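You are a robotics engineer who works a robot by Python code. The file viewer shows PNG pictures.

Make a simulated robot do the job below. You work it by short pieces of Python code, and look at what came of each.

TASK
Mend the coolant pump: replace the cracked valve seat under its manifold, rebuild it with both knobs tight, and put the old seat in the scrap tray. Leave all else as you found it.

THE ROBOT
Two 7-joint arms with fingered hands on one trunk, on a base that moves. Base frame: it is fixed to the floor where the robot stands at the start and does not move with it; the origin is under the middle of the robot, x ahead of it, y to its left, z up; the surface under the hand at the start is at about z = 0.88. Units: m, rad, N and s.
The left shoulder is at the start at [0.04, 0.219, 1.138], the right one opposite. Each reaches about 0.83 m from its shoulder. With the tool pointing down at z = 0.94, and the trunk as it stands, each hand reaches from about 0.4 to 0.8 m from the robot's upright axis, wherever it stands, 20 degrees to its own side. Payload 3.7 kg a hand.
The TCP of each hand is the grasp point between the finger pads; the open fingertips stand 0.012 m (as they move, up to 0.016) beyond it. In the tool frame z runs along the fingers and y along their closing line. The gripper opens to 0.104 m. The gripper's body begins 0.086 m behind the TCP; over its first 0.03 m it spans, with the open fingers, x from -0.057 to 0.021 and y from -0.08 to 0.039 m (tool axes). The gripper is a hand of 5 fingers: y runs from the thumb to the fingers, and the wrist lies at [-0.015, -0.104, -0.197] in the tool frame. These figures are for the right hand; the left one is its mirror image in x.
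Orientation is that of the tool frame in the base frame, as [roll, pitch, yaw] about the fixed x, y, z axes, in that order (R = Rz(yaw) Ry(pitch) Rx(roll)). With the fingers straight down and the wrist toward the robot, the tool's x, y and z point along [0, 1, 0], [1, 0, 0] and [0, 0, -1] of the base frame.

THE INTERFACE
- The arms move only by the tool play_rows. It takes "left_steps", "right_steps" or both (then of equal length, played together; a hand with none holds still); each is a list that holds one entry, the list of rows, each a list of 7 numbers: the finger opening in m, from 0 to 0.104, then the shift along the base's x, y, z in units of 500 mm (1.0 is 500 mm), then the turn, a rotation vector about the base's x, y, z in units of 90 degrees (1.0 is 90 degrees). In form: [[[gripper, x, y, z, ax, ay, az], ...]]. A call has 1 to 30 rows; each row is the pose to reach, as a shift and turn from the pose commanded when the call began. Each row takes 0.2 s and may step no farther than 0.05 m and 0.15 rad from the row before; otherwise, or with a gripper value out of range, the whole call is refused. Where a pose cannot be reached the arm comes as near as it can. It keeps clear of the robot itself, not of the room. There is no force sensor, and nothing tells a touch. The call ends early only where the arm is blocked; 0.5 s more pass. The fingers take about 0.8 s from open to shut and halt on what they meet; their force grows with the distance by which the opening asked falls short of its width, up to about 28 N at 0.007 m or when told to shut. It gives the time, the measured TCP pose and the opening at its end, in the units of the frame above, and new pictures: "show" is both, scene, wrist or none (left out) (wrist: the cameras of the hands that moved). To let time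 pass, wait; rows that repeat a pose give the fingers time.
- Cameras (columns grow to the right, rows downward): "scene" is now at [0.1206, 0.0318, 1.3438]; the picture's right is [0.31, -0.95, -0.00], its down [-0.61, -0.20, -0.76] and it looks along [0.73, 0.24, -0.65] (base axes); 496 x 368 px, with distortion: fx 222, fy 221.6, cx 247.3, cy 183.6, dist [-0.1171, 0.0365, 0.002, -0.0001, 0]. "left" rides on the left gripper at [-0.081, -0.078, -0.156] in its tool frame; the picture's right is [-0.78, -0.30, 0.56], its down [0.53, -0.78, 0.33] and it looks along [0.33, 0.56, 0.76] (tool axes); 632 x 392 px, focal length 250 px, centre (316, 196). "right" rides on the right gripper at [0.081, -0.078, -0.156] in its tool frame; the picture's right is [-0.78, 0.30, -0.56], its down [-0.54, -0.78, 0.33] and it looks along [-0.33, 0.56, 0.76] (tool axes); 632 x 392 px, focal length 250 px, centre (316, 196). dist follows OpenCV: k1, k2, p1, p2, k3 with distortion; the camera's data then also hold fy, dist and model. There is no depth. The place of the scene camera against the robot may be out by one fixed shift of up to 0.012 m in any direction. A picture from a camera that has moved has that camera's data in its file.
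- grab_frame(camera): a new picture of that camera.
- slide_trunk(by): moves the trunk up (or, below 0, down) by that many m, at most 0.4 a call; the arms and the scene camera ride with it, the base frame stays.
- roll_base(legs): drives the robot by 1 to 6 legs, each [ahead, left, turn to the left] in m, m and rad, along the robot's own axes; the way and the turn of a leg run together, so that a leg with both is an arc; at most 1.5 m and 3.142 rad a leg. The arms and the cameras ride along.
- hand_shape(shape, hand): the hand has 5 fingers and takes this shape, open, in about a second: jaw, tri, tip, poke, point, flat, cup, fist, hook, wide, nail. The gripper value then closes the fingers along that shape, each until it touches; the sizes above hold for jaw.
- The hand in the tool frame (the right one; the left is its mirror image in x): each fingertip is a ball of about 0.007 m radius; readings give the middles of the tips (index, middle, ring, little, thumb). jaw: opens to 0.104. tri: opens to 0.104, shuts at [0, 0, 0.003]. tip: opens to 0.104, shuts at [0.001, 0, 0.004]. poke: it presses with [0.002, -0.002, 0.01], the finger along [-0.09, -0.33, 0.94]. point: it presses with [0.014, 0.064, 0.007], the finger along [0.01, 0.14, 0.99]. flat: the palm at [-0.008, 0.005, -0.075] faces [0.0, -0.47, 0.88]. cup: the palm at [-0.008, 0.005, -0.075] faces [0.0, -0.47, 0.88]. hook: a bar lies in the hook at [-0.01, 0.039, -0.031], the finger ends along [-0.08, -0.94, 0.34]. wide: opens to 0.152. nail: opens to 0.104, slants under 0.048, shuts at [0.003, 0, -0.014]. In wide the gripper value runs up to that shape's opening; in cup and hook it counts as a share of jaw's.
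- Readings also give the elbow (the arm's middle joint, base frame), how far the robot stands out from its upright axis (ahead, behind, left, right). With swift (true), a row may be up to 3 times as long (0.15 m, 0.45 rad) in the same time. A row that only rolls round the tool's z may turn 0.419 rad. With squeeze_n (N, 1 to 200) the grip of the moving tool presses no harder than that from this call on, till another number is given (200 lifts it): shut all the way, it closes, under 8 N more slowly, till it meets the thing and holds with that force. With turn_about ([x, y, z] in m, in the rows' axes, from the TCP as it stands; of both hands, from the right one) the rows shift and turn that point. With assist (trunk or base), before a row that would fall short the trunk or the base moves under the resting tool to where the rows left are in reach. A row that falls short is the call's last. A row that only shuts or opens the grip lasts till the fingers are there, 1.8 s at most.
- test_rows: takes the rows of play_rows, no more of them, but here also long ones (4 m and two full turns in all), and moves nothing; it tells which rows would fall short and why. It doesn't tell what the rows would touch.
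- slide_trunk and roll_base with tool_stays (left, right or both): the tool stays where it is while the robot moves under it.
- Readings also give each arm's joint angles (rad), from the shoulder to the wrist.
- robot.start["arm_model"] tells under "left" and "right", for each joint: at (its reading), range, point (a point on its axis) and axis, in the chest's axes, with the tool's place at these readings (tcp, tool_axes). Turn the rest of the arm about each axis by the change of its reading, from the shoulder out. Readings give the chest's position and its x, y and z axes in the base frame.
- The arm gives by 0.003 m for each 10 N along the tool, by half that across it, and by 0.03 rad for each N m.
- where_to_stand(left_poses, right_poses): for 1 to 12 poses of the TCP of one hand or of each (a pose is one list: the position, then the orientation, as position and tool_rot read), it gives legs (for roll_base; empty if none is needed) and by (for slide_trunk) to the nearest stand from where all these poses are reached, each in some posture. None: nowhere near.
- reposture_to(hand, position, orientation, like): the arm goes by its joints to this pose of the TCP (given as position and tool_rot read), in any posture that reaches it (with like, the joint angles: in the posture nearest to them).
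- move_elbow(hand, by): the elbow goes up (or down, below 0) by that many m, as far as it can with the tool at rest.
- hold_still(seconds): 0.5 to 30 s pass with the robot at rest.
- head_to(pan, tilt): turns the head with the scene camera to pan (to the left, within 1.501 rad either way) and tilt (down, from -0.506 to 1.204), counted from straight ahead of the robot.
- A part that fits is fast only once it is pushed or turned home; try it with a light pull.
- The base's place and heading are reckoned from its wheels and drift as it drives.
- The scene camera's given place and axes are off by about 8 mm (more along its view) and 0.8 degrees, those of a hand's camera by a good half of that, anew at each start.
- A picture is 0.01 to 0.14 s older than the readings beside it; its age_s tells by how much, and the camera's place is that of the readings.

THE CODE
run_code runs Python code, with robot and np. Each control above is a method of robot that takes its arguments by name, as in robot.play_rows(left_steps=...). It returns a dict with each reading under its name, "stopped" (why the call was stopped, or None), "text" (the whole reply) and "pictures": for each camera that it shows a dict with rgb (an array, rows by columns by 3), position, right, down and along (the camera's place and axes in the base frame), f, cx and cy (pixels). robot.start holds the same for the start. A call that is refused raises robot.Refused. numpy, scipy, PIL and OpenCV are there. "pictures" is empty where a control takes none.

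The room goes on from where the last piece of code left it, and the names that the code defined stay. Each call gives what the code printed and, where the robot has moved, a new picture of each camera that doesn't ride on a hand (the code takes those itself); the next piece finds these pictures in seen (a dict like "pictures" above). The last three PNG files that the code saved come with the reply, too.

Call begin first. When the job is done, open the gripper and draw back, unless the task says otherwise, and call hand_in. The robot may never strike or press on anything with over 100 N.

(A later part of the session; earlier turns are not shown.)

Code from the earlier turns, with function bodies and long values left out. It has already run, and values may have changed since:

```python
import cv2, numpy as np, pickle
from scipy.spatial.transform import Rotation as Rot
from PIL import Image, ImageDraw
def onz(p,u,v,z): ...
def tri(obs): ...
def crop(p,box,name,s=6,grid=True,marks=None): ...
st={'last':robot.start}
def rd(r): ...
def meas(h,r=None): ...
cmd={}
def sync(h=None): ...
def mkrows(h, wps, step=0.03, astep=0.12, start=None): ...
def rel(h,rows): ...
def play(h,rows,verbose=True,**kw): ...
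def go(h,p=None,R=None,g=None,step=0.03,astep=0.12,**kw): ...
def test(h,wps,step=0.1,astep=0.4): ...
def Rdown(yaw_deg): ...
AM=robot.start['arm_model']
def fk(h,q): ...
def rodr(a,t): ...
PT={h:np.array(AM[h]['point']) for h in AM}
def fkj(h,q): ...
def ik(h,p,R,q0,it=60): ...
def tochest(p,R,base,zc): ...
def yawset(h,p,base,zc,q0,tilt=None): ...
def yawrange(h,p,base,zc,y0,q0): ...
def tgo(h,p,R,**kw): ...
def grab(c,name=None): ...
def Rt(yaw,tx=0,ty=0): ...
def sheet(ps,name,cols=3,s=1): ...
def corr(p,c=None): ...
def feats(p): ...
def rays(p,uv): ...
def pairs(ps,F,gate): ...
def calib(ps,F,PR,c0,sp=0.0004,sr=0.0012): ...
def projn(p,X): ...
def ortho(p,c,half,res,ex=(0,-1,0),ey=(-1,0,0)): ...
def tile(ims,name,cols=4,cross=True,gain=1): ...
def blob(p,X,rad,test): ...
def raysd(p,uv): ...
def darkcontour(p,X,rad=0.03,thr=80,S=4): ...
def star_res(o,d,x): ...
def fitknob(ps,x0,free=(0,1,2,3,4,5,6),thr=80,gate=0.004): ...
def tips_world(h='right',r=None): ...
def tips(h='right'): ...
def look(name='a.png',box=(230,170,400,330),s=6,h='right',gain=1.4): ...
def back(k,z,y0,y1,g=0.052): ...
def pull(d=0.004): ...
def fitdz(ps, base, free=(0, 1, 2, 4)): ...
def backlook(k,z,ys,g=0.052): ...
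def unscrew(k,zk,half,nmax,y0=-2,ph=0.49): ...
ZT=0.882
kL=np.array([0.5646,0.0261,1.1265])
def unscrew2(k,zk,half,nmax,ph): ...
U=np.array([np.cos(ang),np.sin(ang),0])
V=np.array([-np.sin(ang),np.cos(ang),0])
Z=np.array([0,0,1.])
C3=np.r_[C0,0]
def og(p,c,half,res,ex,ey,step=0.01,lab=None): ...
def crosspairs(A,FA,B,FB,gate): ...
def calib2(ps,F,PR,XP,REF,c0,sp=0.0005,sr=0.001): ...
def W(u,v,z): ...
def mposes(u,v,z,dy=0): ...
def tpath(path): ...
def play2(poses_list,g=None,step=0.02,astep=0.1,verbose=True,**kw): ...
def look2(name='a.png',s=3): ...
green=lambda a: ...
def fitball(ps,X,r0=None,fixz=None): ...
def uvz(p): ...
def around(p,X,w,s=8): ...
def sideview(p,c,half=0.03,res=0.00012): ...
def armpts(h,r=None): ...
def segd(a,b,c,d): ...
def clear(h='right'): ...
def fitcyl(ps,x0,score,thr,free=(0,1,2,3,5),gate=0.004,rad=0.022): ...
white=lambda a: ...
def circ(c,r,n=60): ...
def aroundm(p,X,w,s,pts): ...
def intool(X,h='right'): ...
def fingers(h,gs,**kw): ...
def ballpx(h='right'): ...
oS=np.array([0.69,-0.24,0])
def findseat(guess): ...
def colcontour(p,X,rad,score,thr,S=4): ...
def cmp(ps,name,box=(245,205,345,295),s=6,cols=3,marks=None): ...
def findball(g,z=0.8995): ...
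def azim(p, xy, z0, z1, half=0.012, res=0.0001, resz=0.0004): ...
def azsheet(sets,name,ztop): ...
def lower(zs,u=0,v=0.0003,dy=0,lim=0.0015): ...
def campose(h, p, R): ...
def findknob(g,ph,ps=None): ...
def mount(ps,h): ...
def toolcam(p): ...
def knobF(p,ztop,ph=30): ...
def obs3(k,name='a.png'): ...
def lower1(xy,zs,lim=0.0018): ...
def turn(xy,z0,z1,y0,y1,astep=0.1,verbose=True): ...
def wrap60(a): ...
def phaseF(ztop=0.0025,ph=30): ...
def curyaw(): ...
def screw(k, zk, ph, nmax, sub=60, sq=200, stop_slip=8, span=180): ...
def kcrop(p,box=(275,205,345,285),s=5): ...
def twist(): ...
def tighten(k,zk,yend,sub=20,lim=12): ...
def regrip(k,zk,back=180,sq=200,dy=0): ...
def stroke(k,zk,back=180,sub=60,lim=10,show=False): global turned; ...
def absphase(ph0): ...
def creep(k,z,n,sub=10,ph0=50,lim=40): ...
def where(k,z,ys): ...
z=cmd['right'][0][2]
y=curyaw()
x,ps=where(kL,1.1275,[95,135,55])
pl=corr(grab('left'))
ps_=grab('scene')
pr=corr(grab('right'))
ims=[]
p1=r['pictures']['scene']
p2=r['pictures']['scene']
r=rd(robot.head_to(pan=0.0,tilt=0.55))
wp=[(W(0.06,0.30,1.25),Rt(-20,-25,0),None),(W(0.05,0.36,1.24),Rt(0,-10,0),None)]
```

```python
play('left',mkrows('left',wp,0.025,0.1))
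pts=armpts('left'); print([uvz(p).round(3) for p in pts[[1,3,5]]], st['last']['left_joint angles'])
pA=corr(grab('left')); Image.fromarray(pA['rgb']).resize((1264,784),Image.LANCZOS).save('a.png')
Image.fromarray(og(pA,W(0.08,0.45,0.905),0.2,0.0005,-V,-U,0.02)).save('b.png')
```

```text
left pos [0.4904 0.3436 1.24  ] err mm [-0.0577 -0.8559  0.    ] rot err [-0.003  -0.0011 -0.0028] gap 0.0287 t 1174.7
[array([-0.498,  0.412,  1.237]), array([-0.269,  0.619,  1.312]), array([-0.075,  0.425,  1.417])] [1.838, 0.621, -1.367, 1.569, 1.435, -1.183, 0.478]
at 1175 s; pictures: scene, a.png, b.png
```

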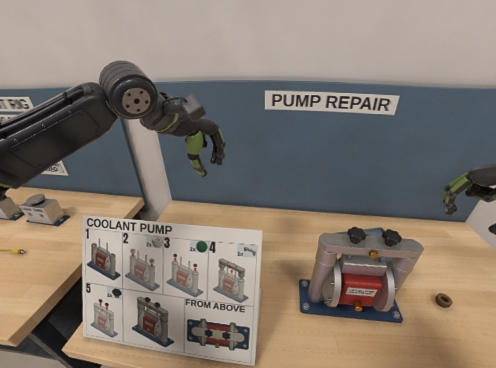

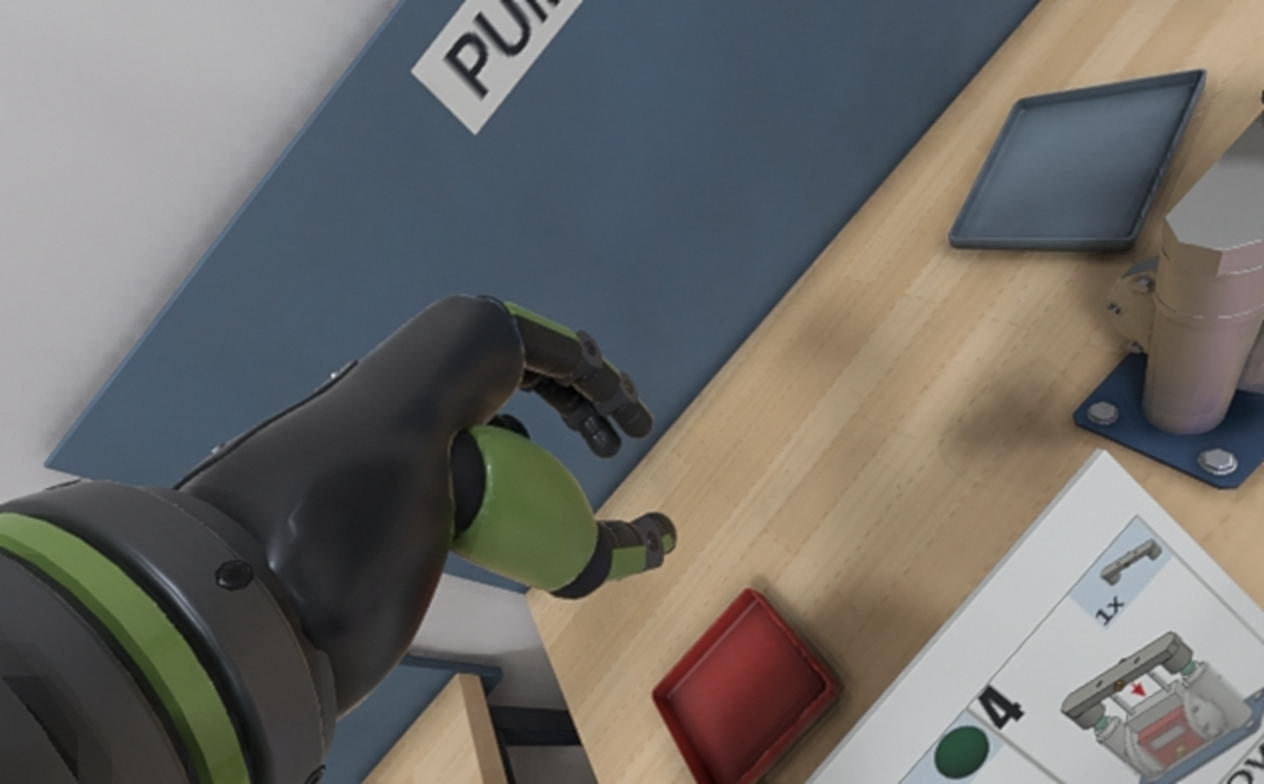

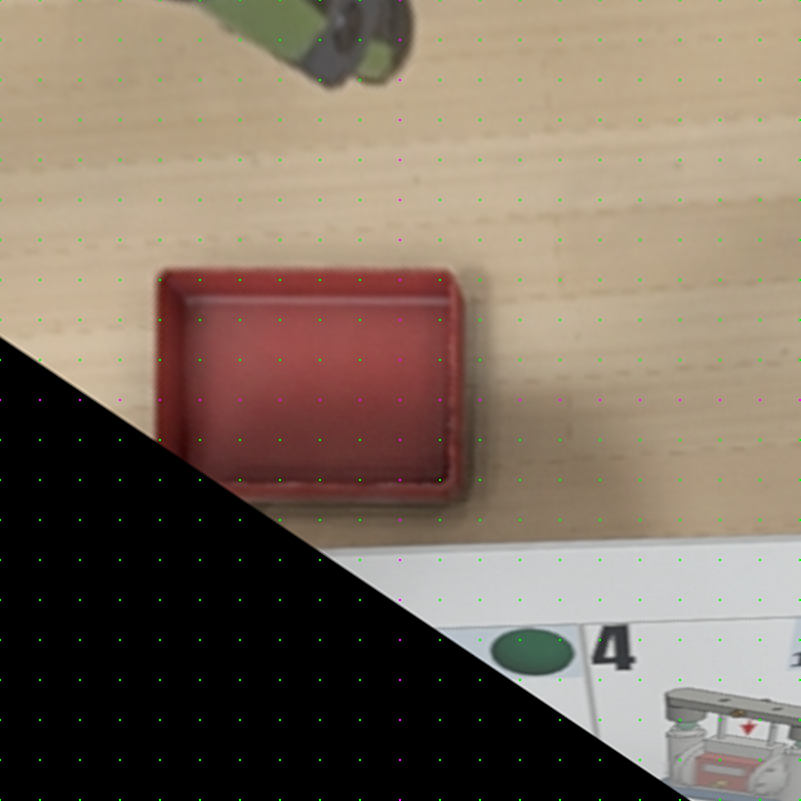

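```python
wp=[(W(0.09,0.30,1.22),Rt(65,-8,0),None)]
t=test('left',wp); print(t[:300])
if t.startswith('every'):
    play('left',mkrows('left',wp,0.025,0.1))
    pts=armpts('left'); print([uvz(p).round(3) for p in pts[[1,3,5]]], st['last']['left_joint angles'])
    pB=corr(grab('left')); Image.fromarray(pB['rgb']).resize((1896,1176),Image.LANCZOS).save('a.png')
    tile([og(p,W(0.08,0.48,0.918),0.13,0.0004,-V,-U,0.02) for p in (pA,pB)],'b.png',2,False)
```

```text
every row is in reach
left fingertips at the last pose, as now bent (base frame): [[0.567, 0.321, 1.219], [0.552, 0.328, 1.219], [0.521, 0.301, 1.274], [0.51, 0.304, 1.28], [0.541, 0.284, 1.213]]
left pos [0.5508 0.3031 1.2208] err mm [ 0.7967 -0.6826  0.8   ] rot err [-0.0004 -0.0031  0.0007] gap 0.0287 t 1177.7
[array([-0.498,  0.41 ,  1.237]), array([-0.203,  0.444,  1.35 ]), array([-0.02 ,  0.22 ,  1.404])] [1.937, 0.023, -1.578, 1.103, 1.101, -1.773, 1.548]
at 1178 s; pictures: scene, a.png, b.png
```

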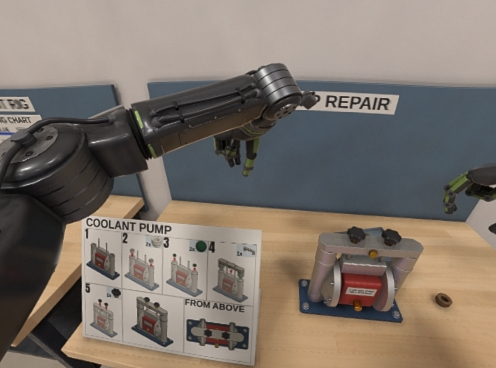

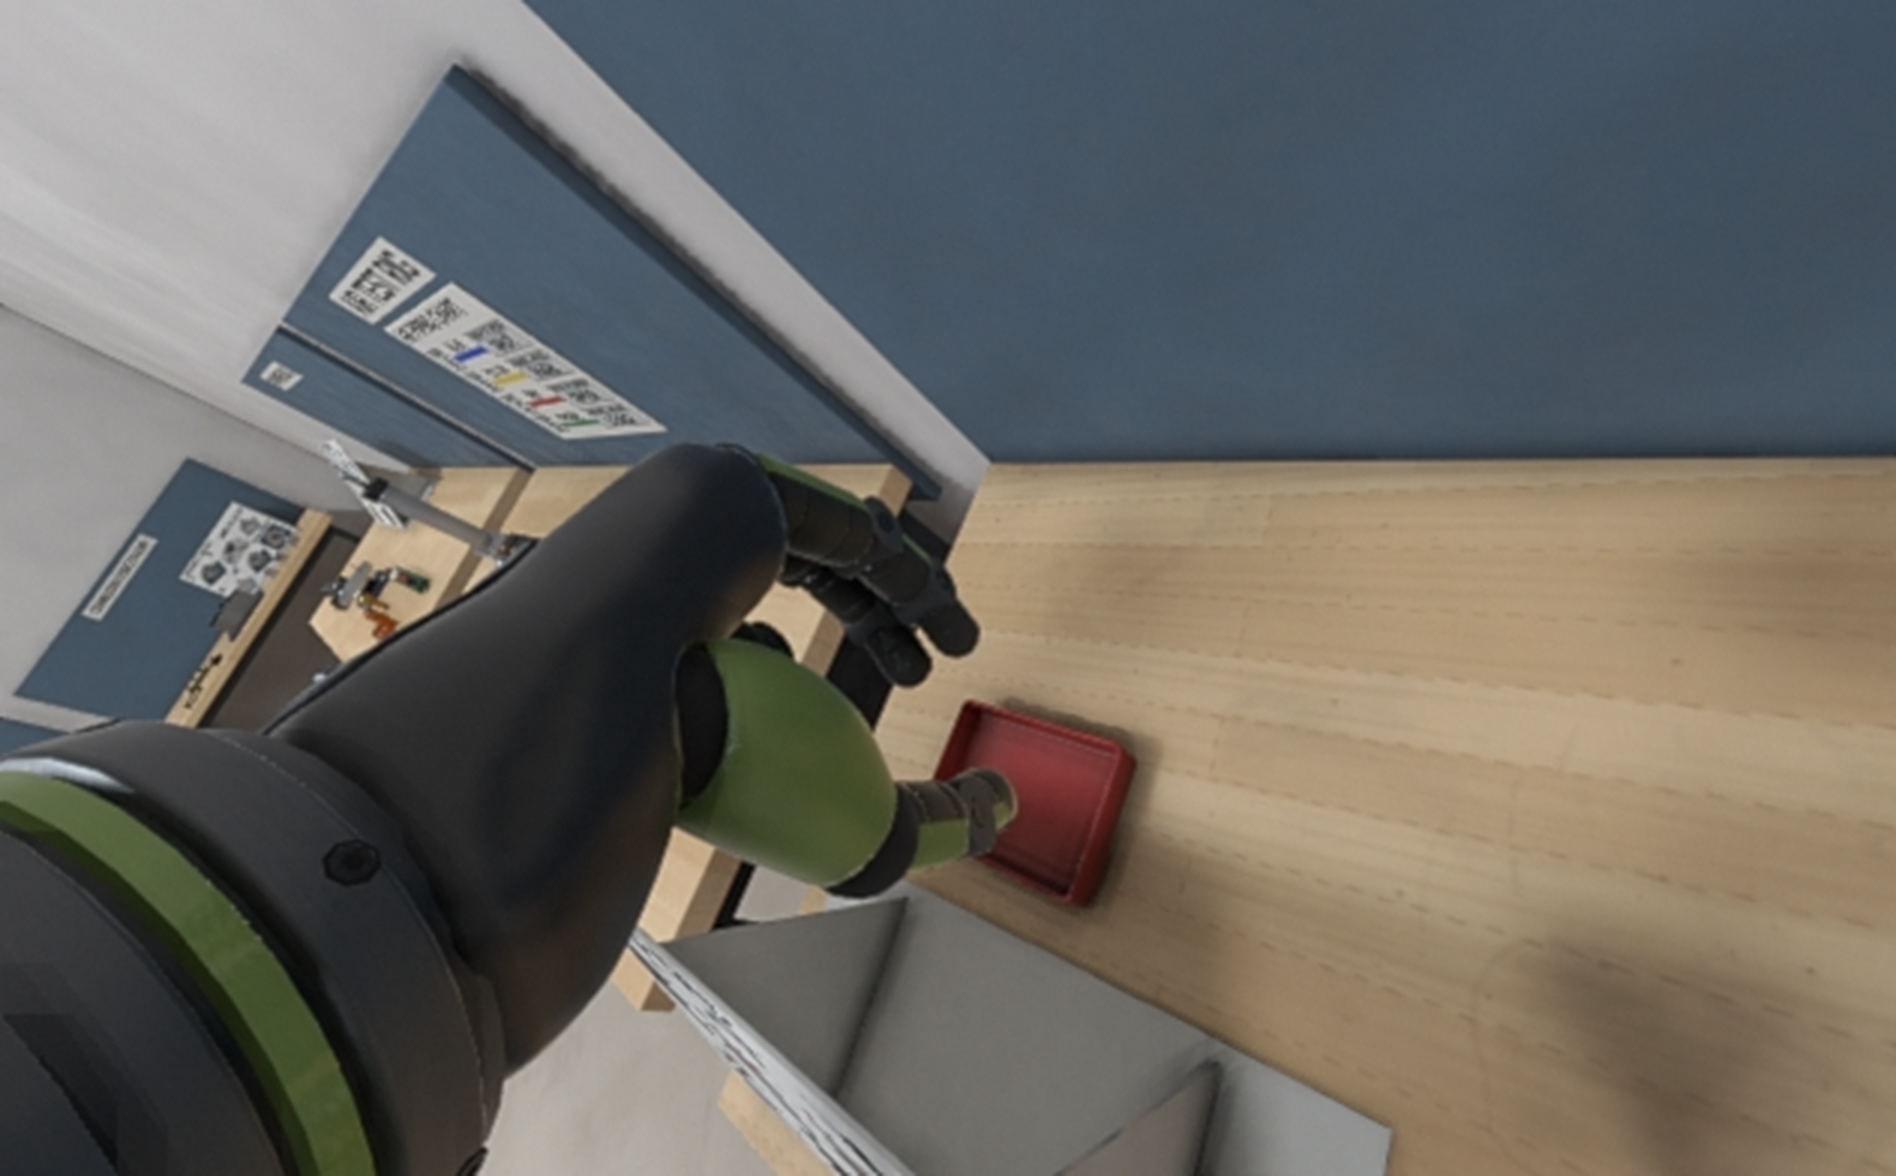

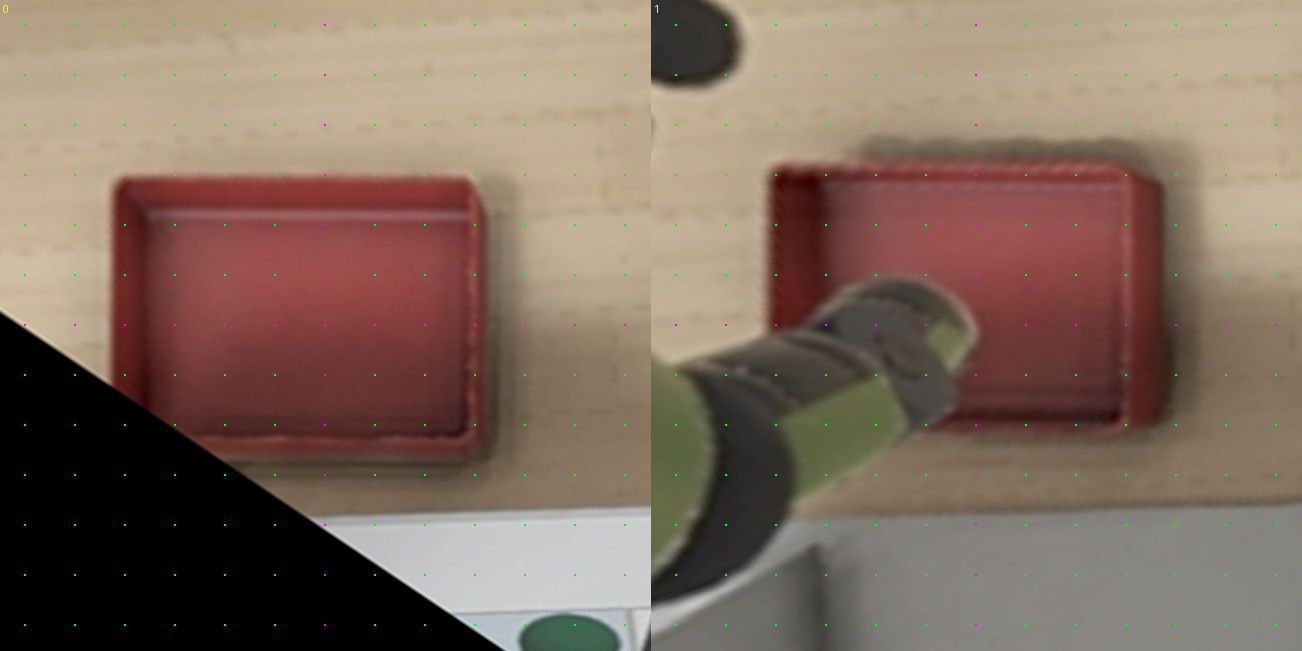

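```python
psn=grab('scene')
Image.fromarray(psn['rgb']).crop((60,190,290,368)).resize((1380,1068),Image.BICUBIC).save('a.png')
for uv in [(262,230),(82,218)]:
    for z in (1.12,1.136,1.15): print(uv,z,uvz(onz(psn,*uv,z)).round(3))
for z in (1.12,1.136,1.15): print('A',z,uvz(onz(pA,1101/2,449/2,z)).round(3),uvz(onz(pA,808/2,782/2,z)).round(3),'B',uvz(onz(pB,640/3,935/3,z)).round(3),uvz(onz(pB,905/3,1174/3,z)).round(3))
print('back board',uvz(onz(pB,990/3,462/3,ZT)),uvz(onz(pB,1880/3,457/3,ZT)))
print('stand plate',uvz(onz(pB,1390/3,1128/3,ZT)),uvz(onz(pB,905/3,880/3,ZT)))
```

```text
(262, 230) 1.12 [-0.016  0.233  1.12 ]
(262, 230) 1.136 [-0.033  0.232  1.136]
(262, 230) 1.15 [-0.048  0.231  1.15 ]
(82, 218) 1.12 [-0.051  0.669  1.12 ]
(82, 218) 1.136 [-0.066  0.647  1.136]
(82, 218) 1.15 [-0.079  0.628  1.15 ]
A 1.12 [-0.03   0.225  1.12 ] [-0.036  0.414  1.12 ] B [-0.056  0.534  1.12 ] [-0.049  0.331  1.12 ]
A 1.136 [-0.034  0.231  1.136] [-0.039  0.408  1.136] B [-0.048  0.511  1.136] [-0.042  0.32   1.136]
A 1.15 [-0.037  0.236  1.15 ] [-0.042  0.403  1.15 ] B [-0.041  0.49   1.15 ] [-0.035  0.311  1.15 ]
back board [0.3886 0.6801 0.882 ] [0.3881 0.1037 0.882 ]
stand plate [0.0069 0.2368 0.882 ] [-0.004  0.581  0.882]
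at 1178 s; pictures: a.png
```

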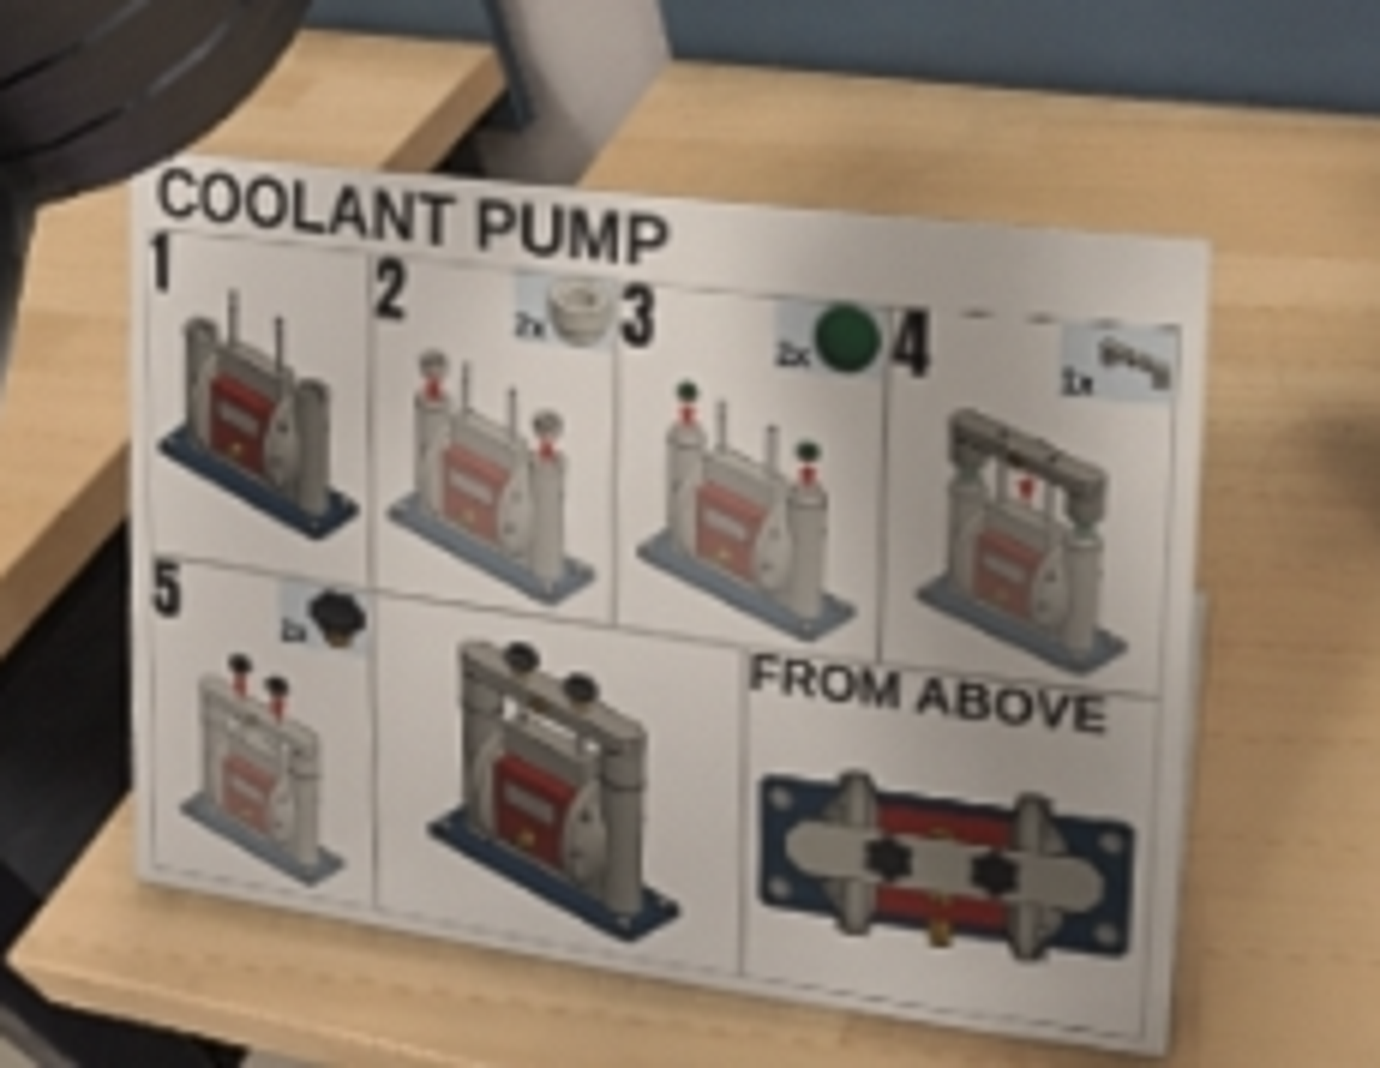

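```python
import time
TRI=np.array([[-0.2,0.882],[-0.035,1.142],[0.005,0.882]])
def dcard(P):
    Q=P-C3; u=Q@U; v=Q@V; z=P[:,2]; X=np.c_[u,z]; d=np.full(len(X),9.); ins=np.ones(len(X),bool)
    for i in range(3):
        a,b=TRI[i],TRI[(i+1)%3]; t=np.clip((X-a)@(b-a)/((b-a)@(b-a)),0,1); d=np.minimum(d,np.linalg.norm(X-(a+t[:,None]*(b-a)),axis=1))
        ins&=((b-a)[0]*(X-a)[:,1]-(b-a)[1]*(X-a)[:,0])<0
    d=np.where(ins,0,d); dv=np.maximum(0,np.maximum(0.225-v,v-0.665)); return np.hypot(d,dv)
def dpump(P):
    Q=P-C3; u=Q@U; v=Q@V; z=P[:,2]
    return np.sqrt(np.maximum(0,np.abs(u)-0.06)**2+np.maximum(0,np.abs(v)-0.135)**2+np.maximum(0,z-1.13)**2)
T12=np.linspace(0,1,14)[:,None]
def gaps(h,pts,p,R):
    sh,el,wr=pts[1],pts[3],pts[5]; sx=1 if h=='right' else -1
    cam=p+R.apply([0.081*sx,-0.078,-0.156]); palm=p+R.apply([-0.015*sx,-0.01,-0.085])
    segs=[(sh,el,0.062),(el,el,0.07),(el,wr,0.05),(wr,wr,0.052),(wr,palm,0.045),(palm,p+R.apply([0,0,-0.02]),0.045),(cam,cam,0.032)]
    out=[]
    for a,b,r in segs:
        P=a+(b-a)*T12; out.append(min(dcard(P).min(),dpump(P).min())-r)
    return np.array(out)
def toworld(pts,base,zc):
    Rz=Rot.from_euler('z',base[2],degrees=True).as_matrix(); return pts@Rz.T+[base[0],base[1],zc]
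rng=np.random.default_rng(0)
def sample(h,n,tl=25):
    res=[]; lo,hi=np.array(AM[h]['range']).T; t0=time.time()
    while time.time()-t0<tl:
        v=rng.uniform(0.15,0.55); hd=rng.uniform(-60,15) if h=='left' else rng.uniform(10,75)
        b=W(-0.497,v,0); base=(b[0],b[1],22+hd)
        yaw=rng.uniform(-180,180); tx=rng.uniform(-25,25); ty=rng.uniform(-25,25); R=Rt(yaw,tx,ty)
        p=W(rng.uniform(0.085,0.105),rng.uniform(0.465,0.52),0.912)
        pc,Rc=tochest(p,R,base,1.23)
        wr=pc+Rc@np.array([-0.015 if h=='right' else 0.015,-0.104,-0.197])
        if np.linalg.norm(wr-PT[h][1])>0.6: continue
        q0=np.array([2.0,1.0,-1.5,1.2,0,0,0])+rng.normal(0,1,7)*[0.5,0.5,0.8,0.3,1.5,1,1.5]
        q,pts=ik(h,pc,Rc,np.clip(q0,lo+0.05,hi-0.05),40)
        if q is None: continue
        g=gaps(h,toworld(pts,base,1.23),p,R); m=np.minimum(q-lo,hi-q).min()
        res.append((g.min(),m,v,hd,yaw,tx,ty,uvz(p)[:2],q,g))
    res.sort(key=lambda t:-t[0]); return res
RES={}
for h in ('left','right'):
    RES[h]=sample(h,0,20); print(h,len(RES[h]))
    for t in RES[h][:12]: print(np.round(t[:7],3),t[7].round(3),t[8].round(2),t[9].round(3))
```

```text
left 856
[  0.066   0.034   0.237 -58.6    88.233  15.983  16.037] [0.103 0.516] [-0.72  2.25 -1.09  1.62  2.83 -0.49  1.15] [0.127 0.155 0.084 0.105 0.083 0.066 0.192]
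[   0.064    0.085    0.323  -57.678 -101.649   10.744  -19.474] [0.105 0.466] [-1.    2.22 -0.7   1.22 -2.78 -1.28 -2.42] [0.093 0.111 0.106 0.187 0.101 0.064 0.109]
[  0.061   0.107   0.276 -49.306 -57.336  16.785 -16.791] [0.099 0.483] [-1.05  2.31 -0.85  1.31 -2.33 -1.18 -2.13] [0.101 0.112 0.089 0.144 0.104 0.061 0.061]
[  0.058   0.607   0.214 -59.32  155.141  10.069   9.527] [0.101 0.481] [ 0.34  1.96 -1.37  1.42 -0.96  1.24 -0.57] [0.115 0.116 0.075 0.141 0.064 0.058 0.202]
[   0.057    0.038    0.532  -37.643 -111.451   14.598   -5.496] [0.102 0.507] [ 1.83  0.71 -2.53  1.15 -0.54  1.1   1.42] [0.074 0.07  0.065 0.142 0.077 0.057 0.074]
[   0.053    0.519    0.477  -59.17  -160.751    5.966   11.636] [0.098 0.472] [-0.63  1.79  0.    1.41 -0.72  1.3   0.52] [0.063 0.068 0.076 0.16  0.066 0.053 0.153]
[  0.053   0.03    0.468 -48.527  96.192  -0.921  14.473] [0.101 0.512] [ 1.91  0.96 -2.54  1.52 -1.49  1.59 -0.65] [0.068 0.073 0.053 0.081 0.071 0.062 0.177]
[   0.051    0.086    0.528  -33.861 -112.66    -5.467   11.837] [0.096 0.51 ] [ 1.76  0.84 -2.48  1.16 -0.16  1.06  0.89] [0.083 0.078 0.051 0.14  0.074 0.051 0.07 ]
[  0.048   0.035   0.514 -49.723  69.166  22.537   5.354] [0.099 0.507] [ 2.06  1.21 -2.53  1.72 -1.64  1.27 -0.99] [0.073 0.079 0.048 0.069 0.075 0.061 0.152]
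[   0.048    0.172    0.433  -32.987 -112.805   10.251    2.096] [0.099 0.467] [ 1.81  0.87 -2.39  1.26 -0.64  1.06  1.29] [0.065 0.057 0.048 0.13  0.071 0.053 0.064]
[  0.047   0.03    0.516 -47.809 137.632  -9.587  -2.186] [0.09  0.497] [ 1.75  0.63 -2.54  1.14 -1.05  1.71 -0.03] [0.053 0.054 0.049 0.102 0.05  0.047 0.19 ]
[  0.047   0.108   0.37  -52.589 126.568  -3.496   6.76 ] [0.088 0.487] [-0.95  2.46 -0.29  1.6  -0.79  1.09 -0.53] [0.126 0.146 0.072 0.1   0.054 0.047 0.192]
right 813
[  0.063   0.578   0.549  65.609 164.381  -7.045   8.44 ] [0.104 0.501] [-0.21  1.77 -0.76  1.16 -0.25  1.43  0.84] [0.063 0.072 0.083 0.203 0.101 0.064 0.134]
[  0.06    0.1     0.44   63.391 -99.482  11.085 -19.334] [0.1   0.495] [-0.95  1.9   0.28  1.35  2.25 -1.46  2.9 ] [0.064 0.08  0.089 0.159 0.075 0.06  0.222]
[  0.059   0.164   0.276  62.696 -40.68   22.247 -10.726] [0.101 0.473] [ 1.86  0.96 -2.4   1.32  1.87 -1.37  2.38] [0.059 0.073 0.071 0.094 0.078 0.064 0.183]
[  0.057   0.032   0.307  61.725 -44.877  16.183 -21.148] [0.094 0.508] [ 1.78  0.72 -2.53  1.02 -0.97  1.52 -0.93] [0.057 0.061 0.063 0.113 0.081 0.058 0.193]
[  0.056   0.599   0.521  63.736 158.088  19.612   9.885] [0.102 0.472] [-0.22  1.97 -0.69  1.57 -0.62  0.96  1.3 ] [0.108 0.127 0.097 0.141 0.074 0.056 0.078]
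[  0.056   0.73    0.48   68.485 165.716   8.71   -0.817] [0.102 0.494] [ 0.71  1.84 -1.34  1.56 -0.76  1.07  1.2 ] [0.071 0.074 0.074 0.146 0.074 0.056 0.087]
[  0.056   0.039   0.362  62.588 -36.197  21.846 -12.672] [0.092 0.49 ] [-0.95  2.53 -0.16  1.53  2.5  -0.88  1.99] [0.13  0.154 0.071 0.088 0.073 0.056 0.173]
[  0.054   0.03    0.434  59.564 170.063  -6.715 -22.778] [0.1   0.515] [-1.1   2.43 -0.59  1.41 -2.14 -1.32  2.97] [0.099 0.115 0.09  0.15  0.073 0.054 0.094]
[  0.054   0.087   0.547  34.928 -58.51   18.493 -22.058] [0.09  0.496] [ 1.81  0.71 -2.48  1.19  2.07 -1.48  2.19] [0.069 0.063 0.057 0.129 0.076 0.054 0.209]
[   0.054    0.03     0.423   57.28  -140.885    3.155   -0.818] [0.098 0.483] [-1.12  2.31  0.13  1.21 -0.39  1.35  0.32] [0.086 0.101 0.095 0.16  0.066 0.054 0.179]
[  0.053   0.636   0.54   74.53  151.867  -0.139  13.991] [0.093 0.476] [ 0.76  1.93 -1.75  1.31 -0.33  1.3   1.03] [0.08  0.088 0.086 0.182 0.092 0.053 0.104]
[  0.053   0.03    0.393  52.922 133.488   8.96   16.059] [0.101 0.503] [ 1.82  0.97 -2.54  1.12 -0.4   1.09  1.78] [0.053 0.061 0.075 0.171 0.101 0.062 0.085]
at 1178 s; pictures: none, as the robot has not moved
```

```python
from scipy.optimize import minimize
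lo,hi=np.array(AM['right']['range']).T
def evalq(x,ub=-0.51,zc=1.228):
    q=x[:7]; v,hd=x[7],x[8]; b=W(ub,v,0); base=(b[0],b[1],22+hd*57.3)
    pc,Rc,pts,J=fkj('right',q); Rz=Rot.from_euler('z',base[2],degrees=True).as_matrix()
    p=Rz@pc+[b[0],b[1],zc]; R=Rot.from_matrix(Rz@Rc); return p,R,toworld(pts,base,zc)
def opt(x0,hdmax,tiltmax,ub):
    def cons(x):
        p,R,pts=evalq(x,ub); u=uvz(p); g=gaps('right',pts,p,R)
        return np.r_[g-x[9],0.103-u[0],u[0]-0.08,u[1]-0.468,0.52-u[1],u[2]-0.910,0.914-u[2],(-R.as_matrix()[2,2]-np.cos(np.radians(tiltmax)))]*10
    bnds=[(l+0.2,h-0.2) for l,h in zip(lo,hi)]+[(0.1,0.42),(0,hdmax/57.3),(0,0.2)]; bnds[3]=(0.8,2.3)
    s=minimize(lambda x:-10*x[9],x0,constraints={'type':'ineq','fun':cons},bounds=bnds,method='SLSQP',options={'maxiter':80})
    p,R,pts=evalq(s.x,ub); e=(Rdown(0).inv()*R); yaw=np.degrees(np.arctan2(R.as_matrix()[1,1],R.as_matrix()[0,1])); tt=(Rdown(yaw).inv()*R).as_rotvec(degrees=True)
    print(hdmax,tiltmax,ub,'gap',round(s.x[9],3),'q',s.x[:7].round(2),'v',round(s.x[7],3),'hd',round(s.x[8]*57.3),'yaw',round(yaw),tt.round(0),uvz(p).round(3),'el',uvz(pts[3]).round(3),'wr',uvz(pts[5]).round(3),s.success); return s.x
x0=np.array([1.86,0.96,-2.3,1.32,1.87,-1.37,2.38,0.276,1.0,0.04])
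for hm in (45,60,75):
    for tm in (5,15,25):
        xs=opt(x0,hm,tm,-0.51)
r=rd(robot.head_to(pan=-1.2,tilt=1.2)); p1=r['pictures']['scene']
r=rd(robot.head_to(pan=0.0,tilt=1.2)); p2=r['pictures']['scene']
tile([np.array(Image.fromarray((255*(p['rgb']/255.)**(1/1.5)).astype(np.uint8)).resize((992,736),Image.LANCZOS)) for p in (p1,p2)],'a.png',2,False)
```

```text
45 5 -0.51 gap 0.043 q [ 1.76  0.68 -2.37  1.21  1.86 -1.59  2.8 ] v 0.42 hd 45 yaw -73 [ 3. -4. -0.] [0.103 0.468 0.914] el [-0.017  0.338  1.264] wr [0.108 0.56  1.118] True
45 15 -0.51 gap 0.056 q [ 1.79  0.77 -2.37  1.2   2.   -1.51  2.8 ] v 0.42 hd 45 yaw -83 [12. -9. -1.] [0.103 0.468 0.914] el [-0.014  0.309  1.266] wr [0.133 0.522 1.129] True
45 25 -0.51 gap 0.059 q [ 1.82  0.84 -2.37  1.25  2.08 -1.37  2.8 ] v 0.402 hd 45 yaw -88 [ 22. -12.  -2.] [0.103 0.469 0.914] el [-0.014  0.268  1.27 ] wr [0.136 0.481 1.135] True
60 5 -0.51 gap 0.05 q [ 1.82  1.01 -2.37  1.41  1.69 -1.64  2.8 ] v 0.412 hd 60 yaw -63 [ 1. -5. -0.] [0.103 0.499 0.914] el [0.014 0.357 1.26 ] wr [0.095 0.598 1.114] True
60 15 -0.51 gap 0.059 q [ 1.83  0.91 -2.37  1.33  1.87 -1.48  2.8 ] v 0.409 hd 53 yaw -73 [13. -7. -1.] [0.103 0.501 0.914] el [0.002 0.322 1.269] wr [0.115 0.555 1.131] True
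60 25 -0.51 gap 0.062 q [ 1.84  0.9  -2.37  1.32  1.96 -1.33  2.74] v 0.395 hd 52 yaw -73 [24. -8. -2.] [0.103 0.52  0.914] el [-0.     0.303  1.272] wr [0.118 0.535 1.137] True
75 5 -0.51 gap 0.05 q [ 1.83  1.03 -2.37  1.41  1.69 -1.65  2.8 ] v 0.403 hd 62 yaw -62 [ 2. -5. -0.] [0.103 0.51  0.914] el [0.016 0.364 1.259] wr [0.093 0.608 1.115] True
75 15 -0.51 gap 0.059 q [ 1.83  0.91 -2.37  1.33  1.87 -1.48  2.8 ] v 0.409 hd 53 yaw -73 [13. -7. -1.] [0.103 0.501 0.914] el [0.002 0.322 1.269] wr [0.115 0.555 1.131] True
75 25 -0.51 gap 0.062 q [ 1.84  0.9  -2.37  1.32  1.96 -1.33  2.74] v 0.395 hd 52 yaw -73 [24. -8. -2.] [0.103 0.52  0.914] el [-0.     0.303  1.272] wr [0.118 0.535 1.137] True
at 1181 s; pictures: scene, a.png
```

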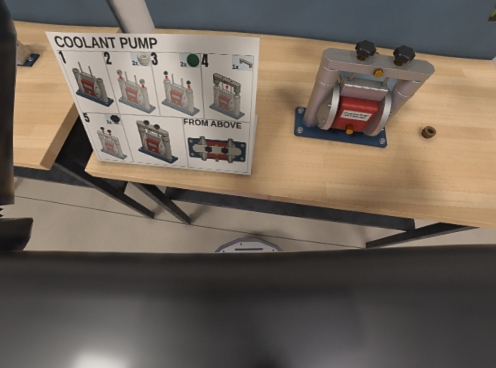

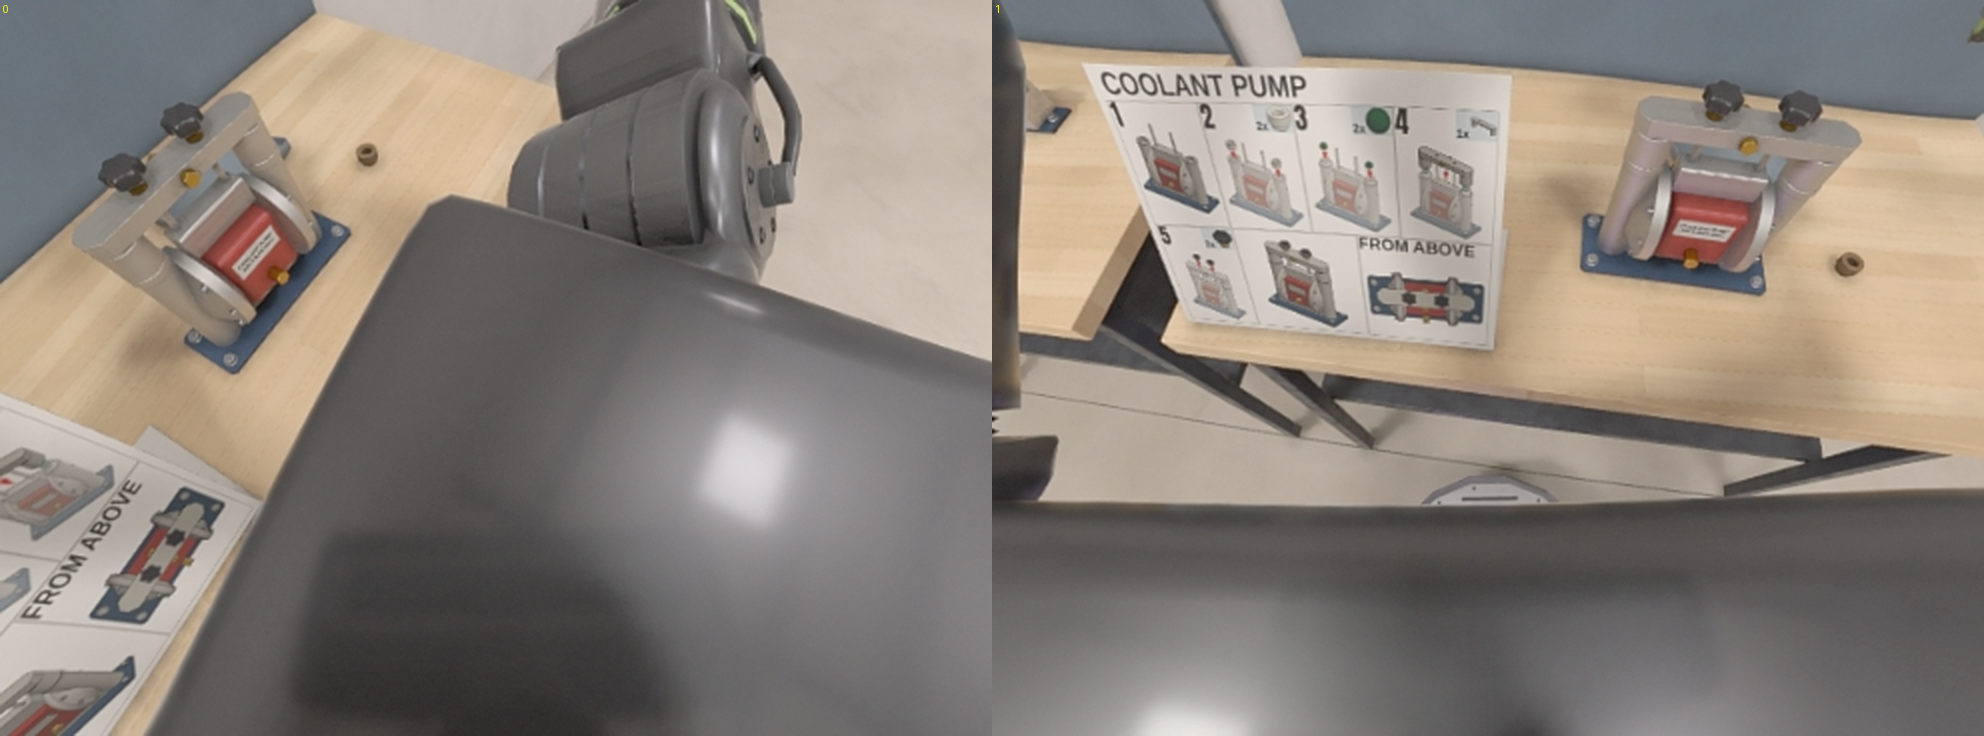

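```python
r=rd(robot.head_to(pan=-0.4,tilt=0.6))
wp=[(W(0.0,0.36,1.25),Rt(30,-10,0),None),(W(-0.13,0.47,1.25),Rt(25,-30,0),None)]
t=test('left',wp); print(t[:200])
if t.startswith('every'): play('left',mkrows('left',wp,0.025,0.1)); print([uvz(p).round(3) for p in armpts('left')[[1,3,5]]])
wp=[([oS[0],oS[1],1.12],Rdown(35),0.052),([oS[0],oS[1],0.95],Rdown(20),0.052)]
t=test('right',wp); print(t[:200])
if t.startswith('every'):
    play('right',mkrows('right',wp,0.025,0.1)); print([uvz(p).round(3) for p in armpts('right')[[1,3,5]]])
    p=look('a.png',(200,120,420,340),4)
    Image.fromarray(og(p,[oS[0],oS[1],0.9025],0.04,0.0001,(0,-1,0),(-1,0,0),0.01)).save('b.png')
```

```text
every row is in reach
left fingertips at the last pose, as now bent (base frame): [[0.305, 0.381, 1.258], [0.298, 0.396, 1.258], [0.241, 0.388, 1.294], [0.233, 0.396, 1.3], [0.266, 0.371, 1.235]]
left pos [0.2826 0.3782 1.2502] err mm [ 0.2268 -0.9095  0.2   ] rot err [-0.0018 -0.0008  0.0039] gap 0.0287 t 1186.1
[array([-0.499,  0.412,  1.236]), array([-0.45 ,  0.722,  1.283]), array([-0.321,  0.473,  1.37 ])]
every row is in reach
right fingertips at the last pose, as now bent (base frame): [[0.719, -0.222, 0.946], [0.725, -0.237, 0.946], [0.693, -0.266, 1.006], [0.696, -0.277, 1.012], [0.658, -0.252, 0.94
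right pos [ 0.6911 -0.2406  0.9499] err mm [ 1.1 -0.6 -0.1] rot err [-0.0017 -0.0012  0.0031] gap 0.0526 t 1189.7
[array([-0.431, -0.021,  1.235]), array([-0.365, -0.332,  1.228]), array([-0.089, -0.27 ,  1.15 ])]
at 1190 s; pictures: scene, a.png, b.png
```

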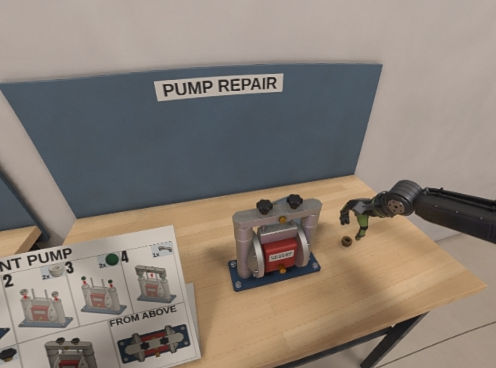

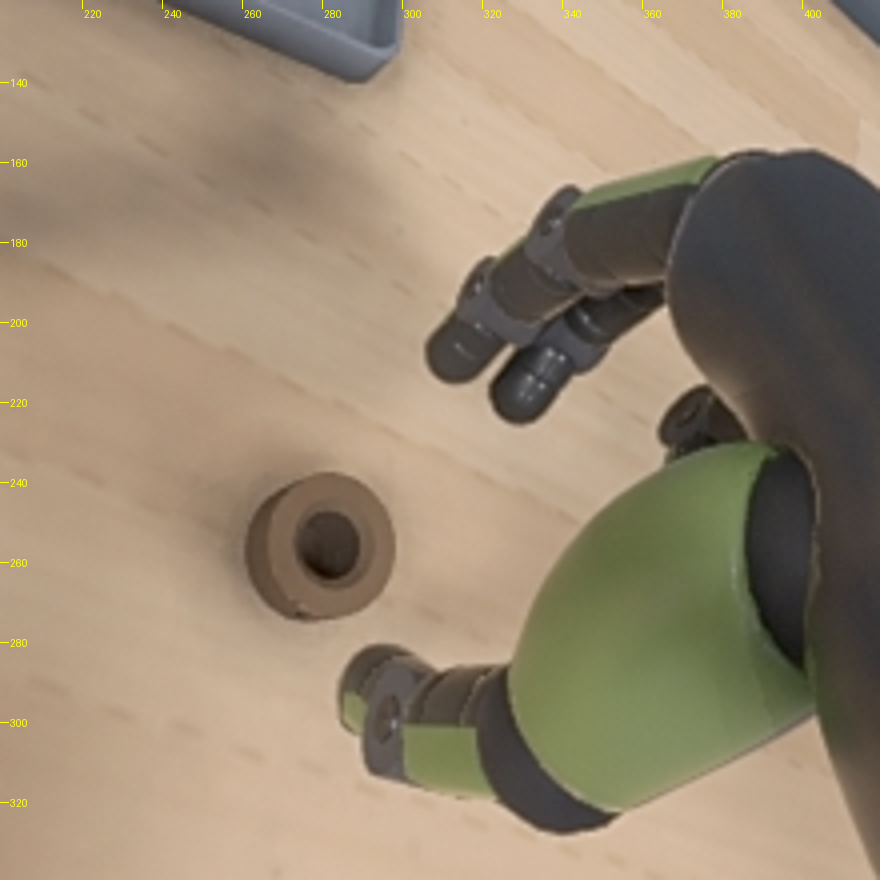

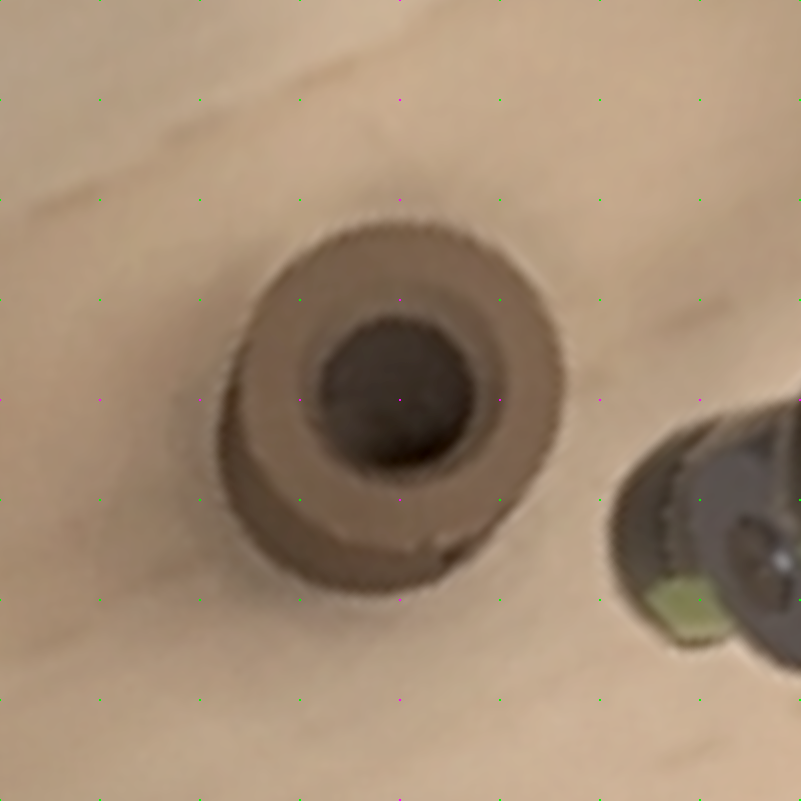

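```python
s=np.array([0.6905,-0.2402])
go('right',[s[0],s[1],0.92],step=0.012)
go('right',[s[0],s[1],0.9028],step=0.005)
p=corr(grab('right')); a=og(p,[*meas('right')[0][:2],0.9025],0.04,0.00015,(0,-1,0),(-1,0,0),0.01)
fingers('right',(0.042,0.036),squeeze_n=14); fingers('right',(0.03,0.0)); print(tips())
a1=kcrop(grab('right'))
go('right',cmd['right'][0]+[0,0,0.04],step=0.008); print(tips())
a2=kcrop(grab('right')); tile([a,a1,a2],'a.png',3,False)
```

```text
right pos [ 0.6915 -0.2399  0.9192] err mm [ 1.   0.3 -0.8] rot err [ 0.0002 -0.0006  0.0031] gap 0.0526 t 1191.3
right pos [ 0.6917 -0.2408  0.9024] err mm [ 1.2 -0.6 -0.4] rot err [ 0.0002 -0.0006  0.0031] gap 0.0526 t 1192.6
right pos [ 0.6917 -0.2408  0.9022] err mm [ 1.2 -0.6 -0.6] rot err [ 0.0002 -0.0006  0.0031] gap 0.0352 t 1194.1
right pos [ 0.6917 -0.2409  0.9021] err mm [ 1.2 -0.7 -0.7] rot err [ 0.0002 -0.0006  0.0031] gap 0.0273 t 1195.2
[[9.4, 19.0, 4.2], [-8.1, 19.5, 2.8], [-0.2, -21.1, 0.7]]
right pos [ 0.6908 -0.24    0.9428] err mm [ 0.3  0.2 -0. ] rot err [ 0.0002 -0.0006  0.0031] gap 0.0273 t 1196.6
[[9.4, 19.0, 4.2], [-8.1, 19.5, 2.8], [-0.2, -21.1, 0.7]]
at 1197 s; pictures: scene, a.png
```

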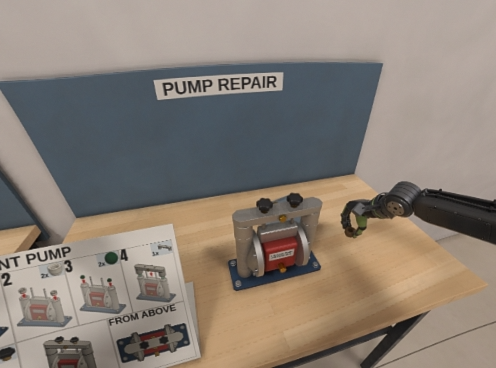

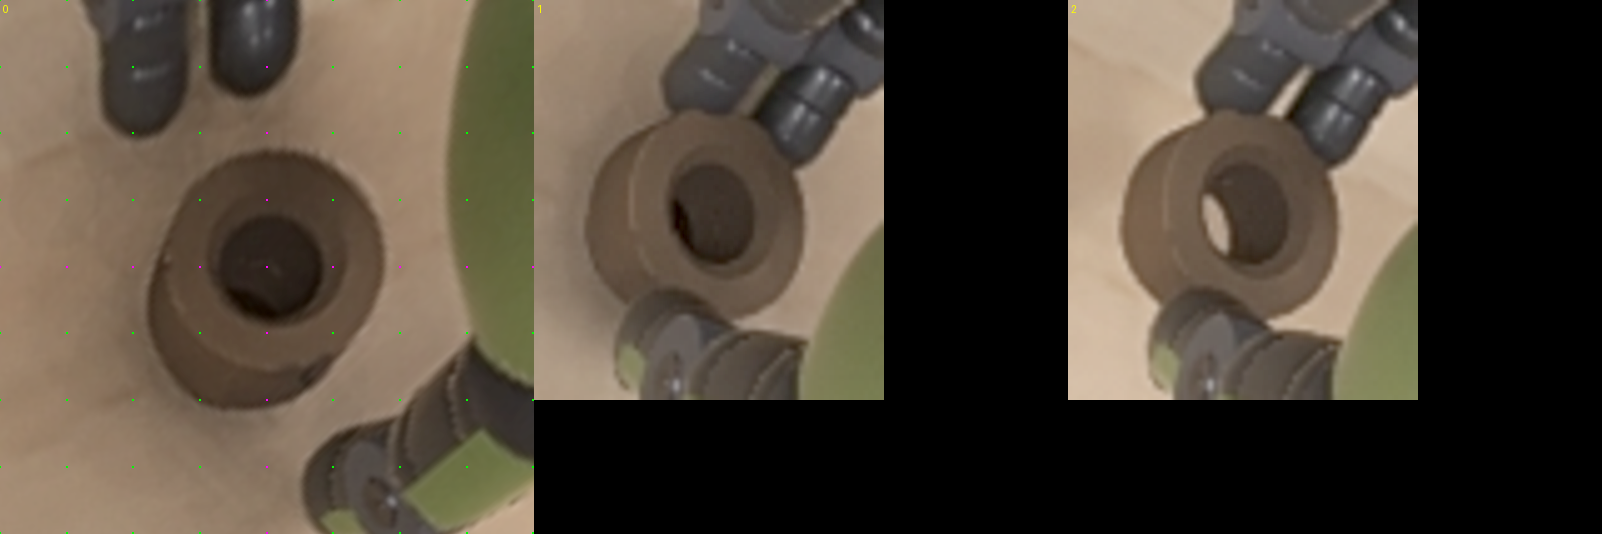

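```python
go('right',[s[0],s[1],0.9026],step=0.006)
fingers('right',(0.036,0.046,0.046))
go('right',[s[0]+0.0005,s[1],0.8990],step=0.003)
a0=kcrop(grab('right'))
fingers('right',(0.042,0.036),squeeze_n=14); fingers('right',(0.03,0.0)); print(tips())
a1=kcrop(grab('right'))
go('right',cmd['right'][0]+[0,0,0.04],step=0.008); print(tips())
a2=kcrop(grab('right')); tile([a0,a1,a2],'a.png',3,False)
```

```text
right pos [ 0.6915 -0.2411  0.9029] err mm [ 1.  -0.9  0.3] rot err [ 0.0002 -0.0006  0.0031] gap 0.0273 t 1198.4
right pos [ 0.6912 -0.2413  0.9027] err mm [ 0.7 -1.1  0.1] rot err [ 0.0002 -0.0006  0.0031] gap 0.0454 t 1200.2
right pos [ 0.6928 -0.2401  0.8982] err mm [ 1.8  0.1 -0.8] rot err [ 0.0002 -0.0006  0.0031] gap 0.0454 t 1201.0
right pos [ 0.6929 -0.24    0.8984] err mm [ 1.9  0.2 -0.6] rot err [ 0.0002 -0.0006  0.0031] gap 0.0351 t 1202.2
right pos [ 0.6928 -0.2401  0.8982] err mm [ 1.8  0.1 -0.8] rot err [ 0.0002 -0.0006  0.0031] gap 0.0287 t 1203.3
[[8.3, 21.4, 4.2], [-8.8, 20.9, 3.2], [0.5, -19.1, 1.9]]
right pos [ 0.6914 -0.2418  0.9389] err mm [ 0.4 -1.6 -0.1] rot err [ 0.0011 -0.     -0.0009] gap 0.029 t 1204.8
[[8.3, 21.4, 4.2], [-8.8, 20.9, 3.2], [0.5, -19.1, 1.9]]
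at 1205 s; pictures: scene, a.png
```

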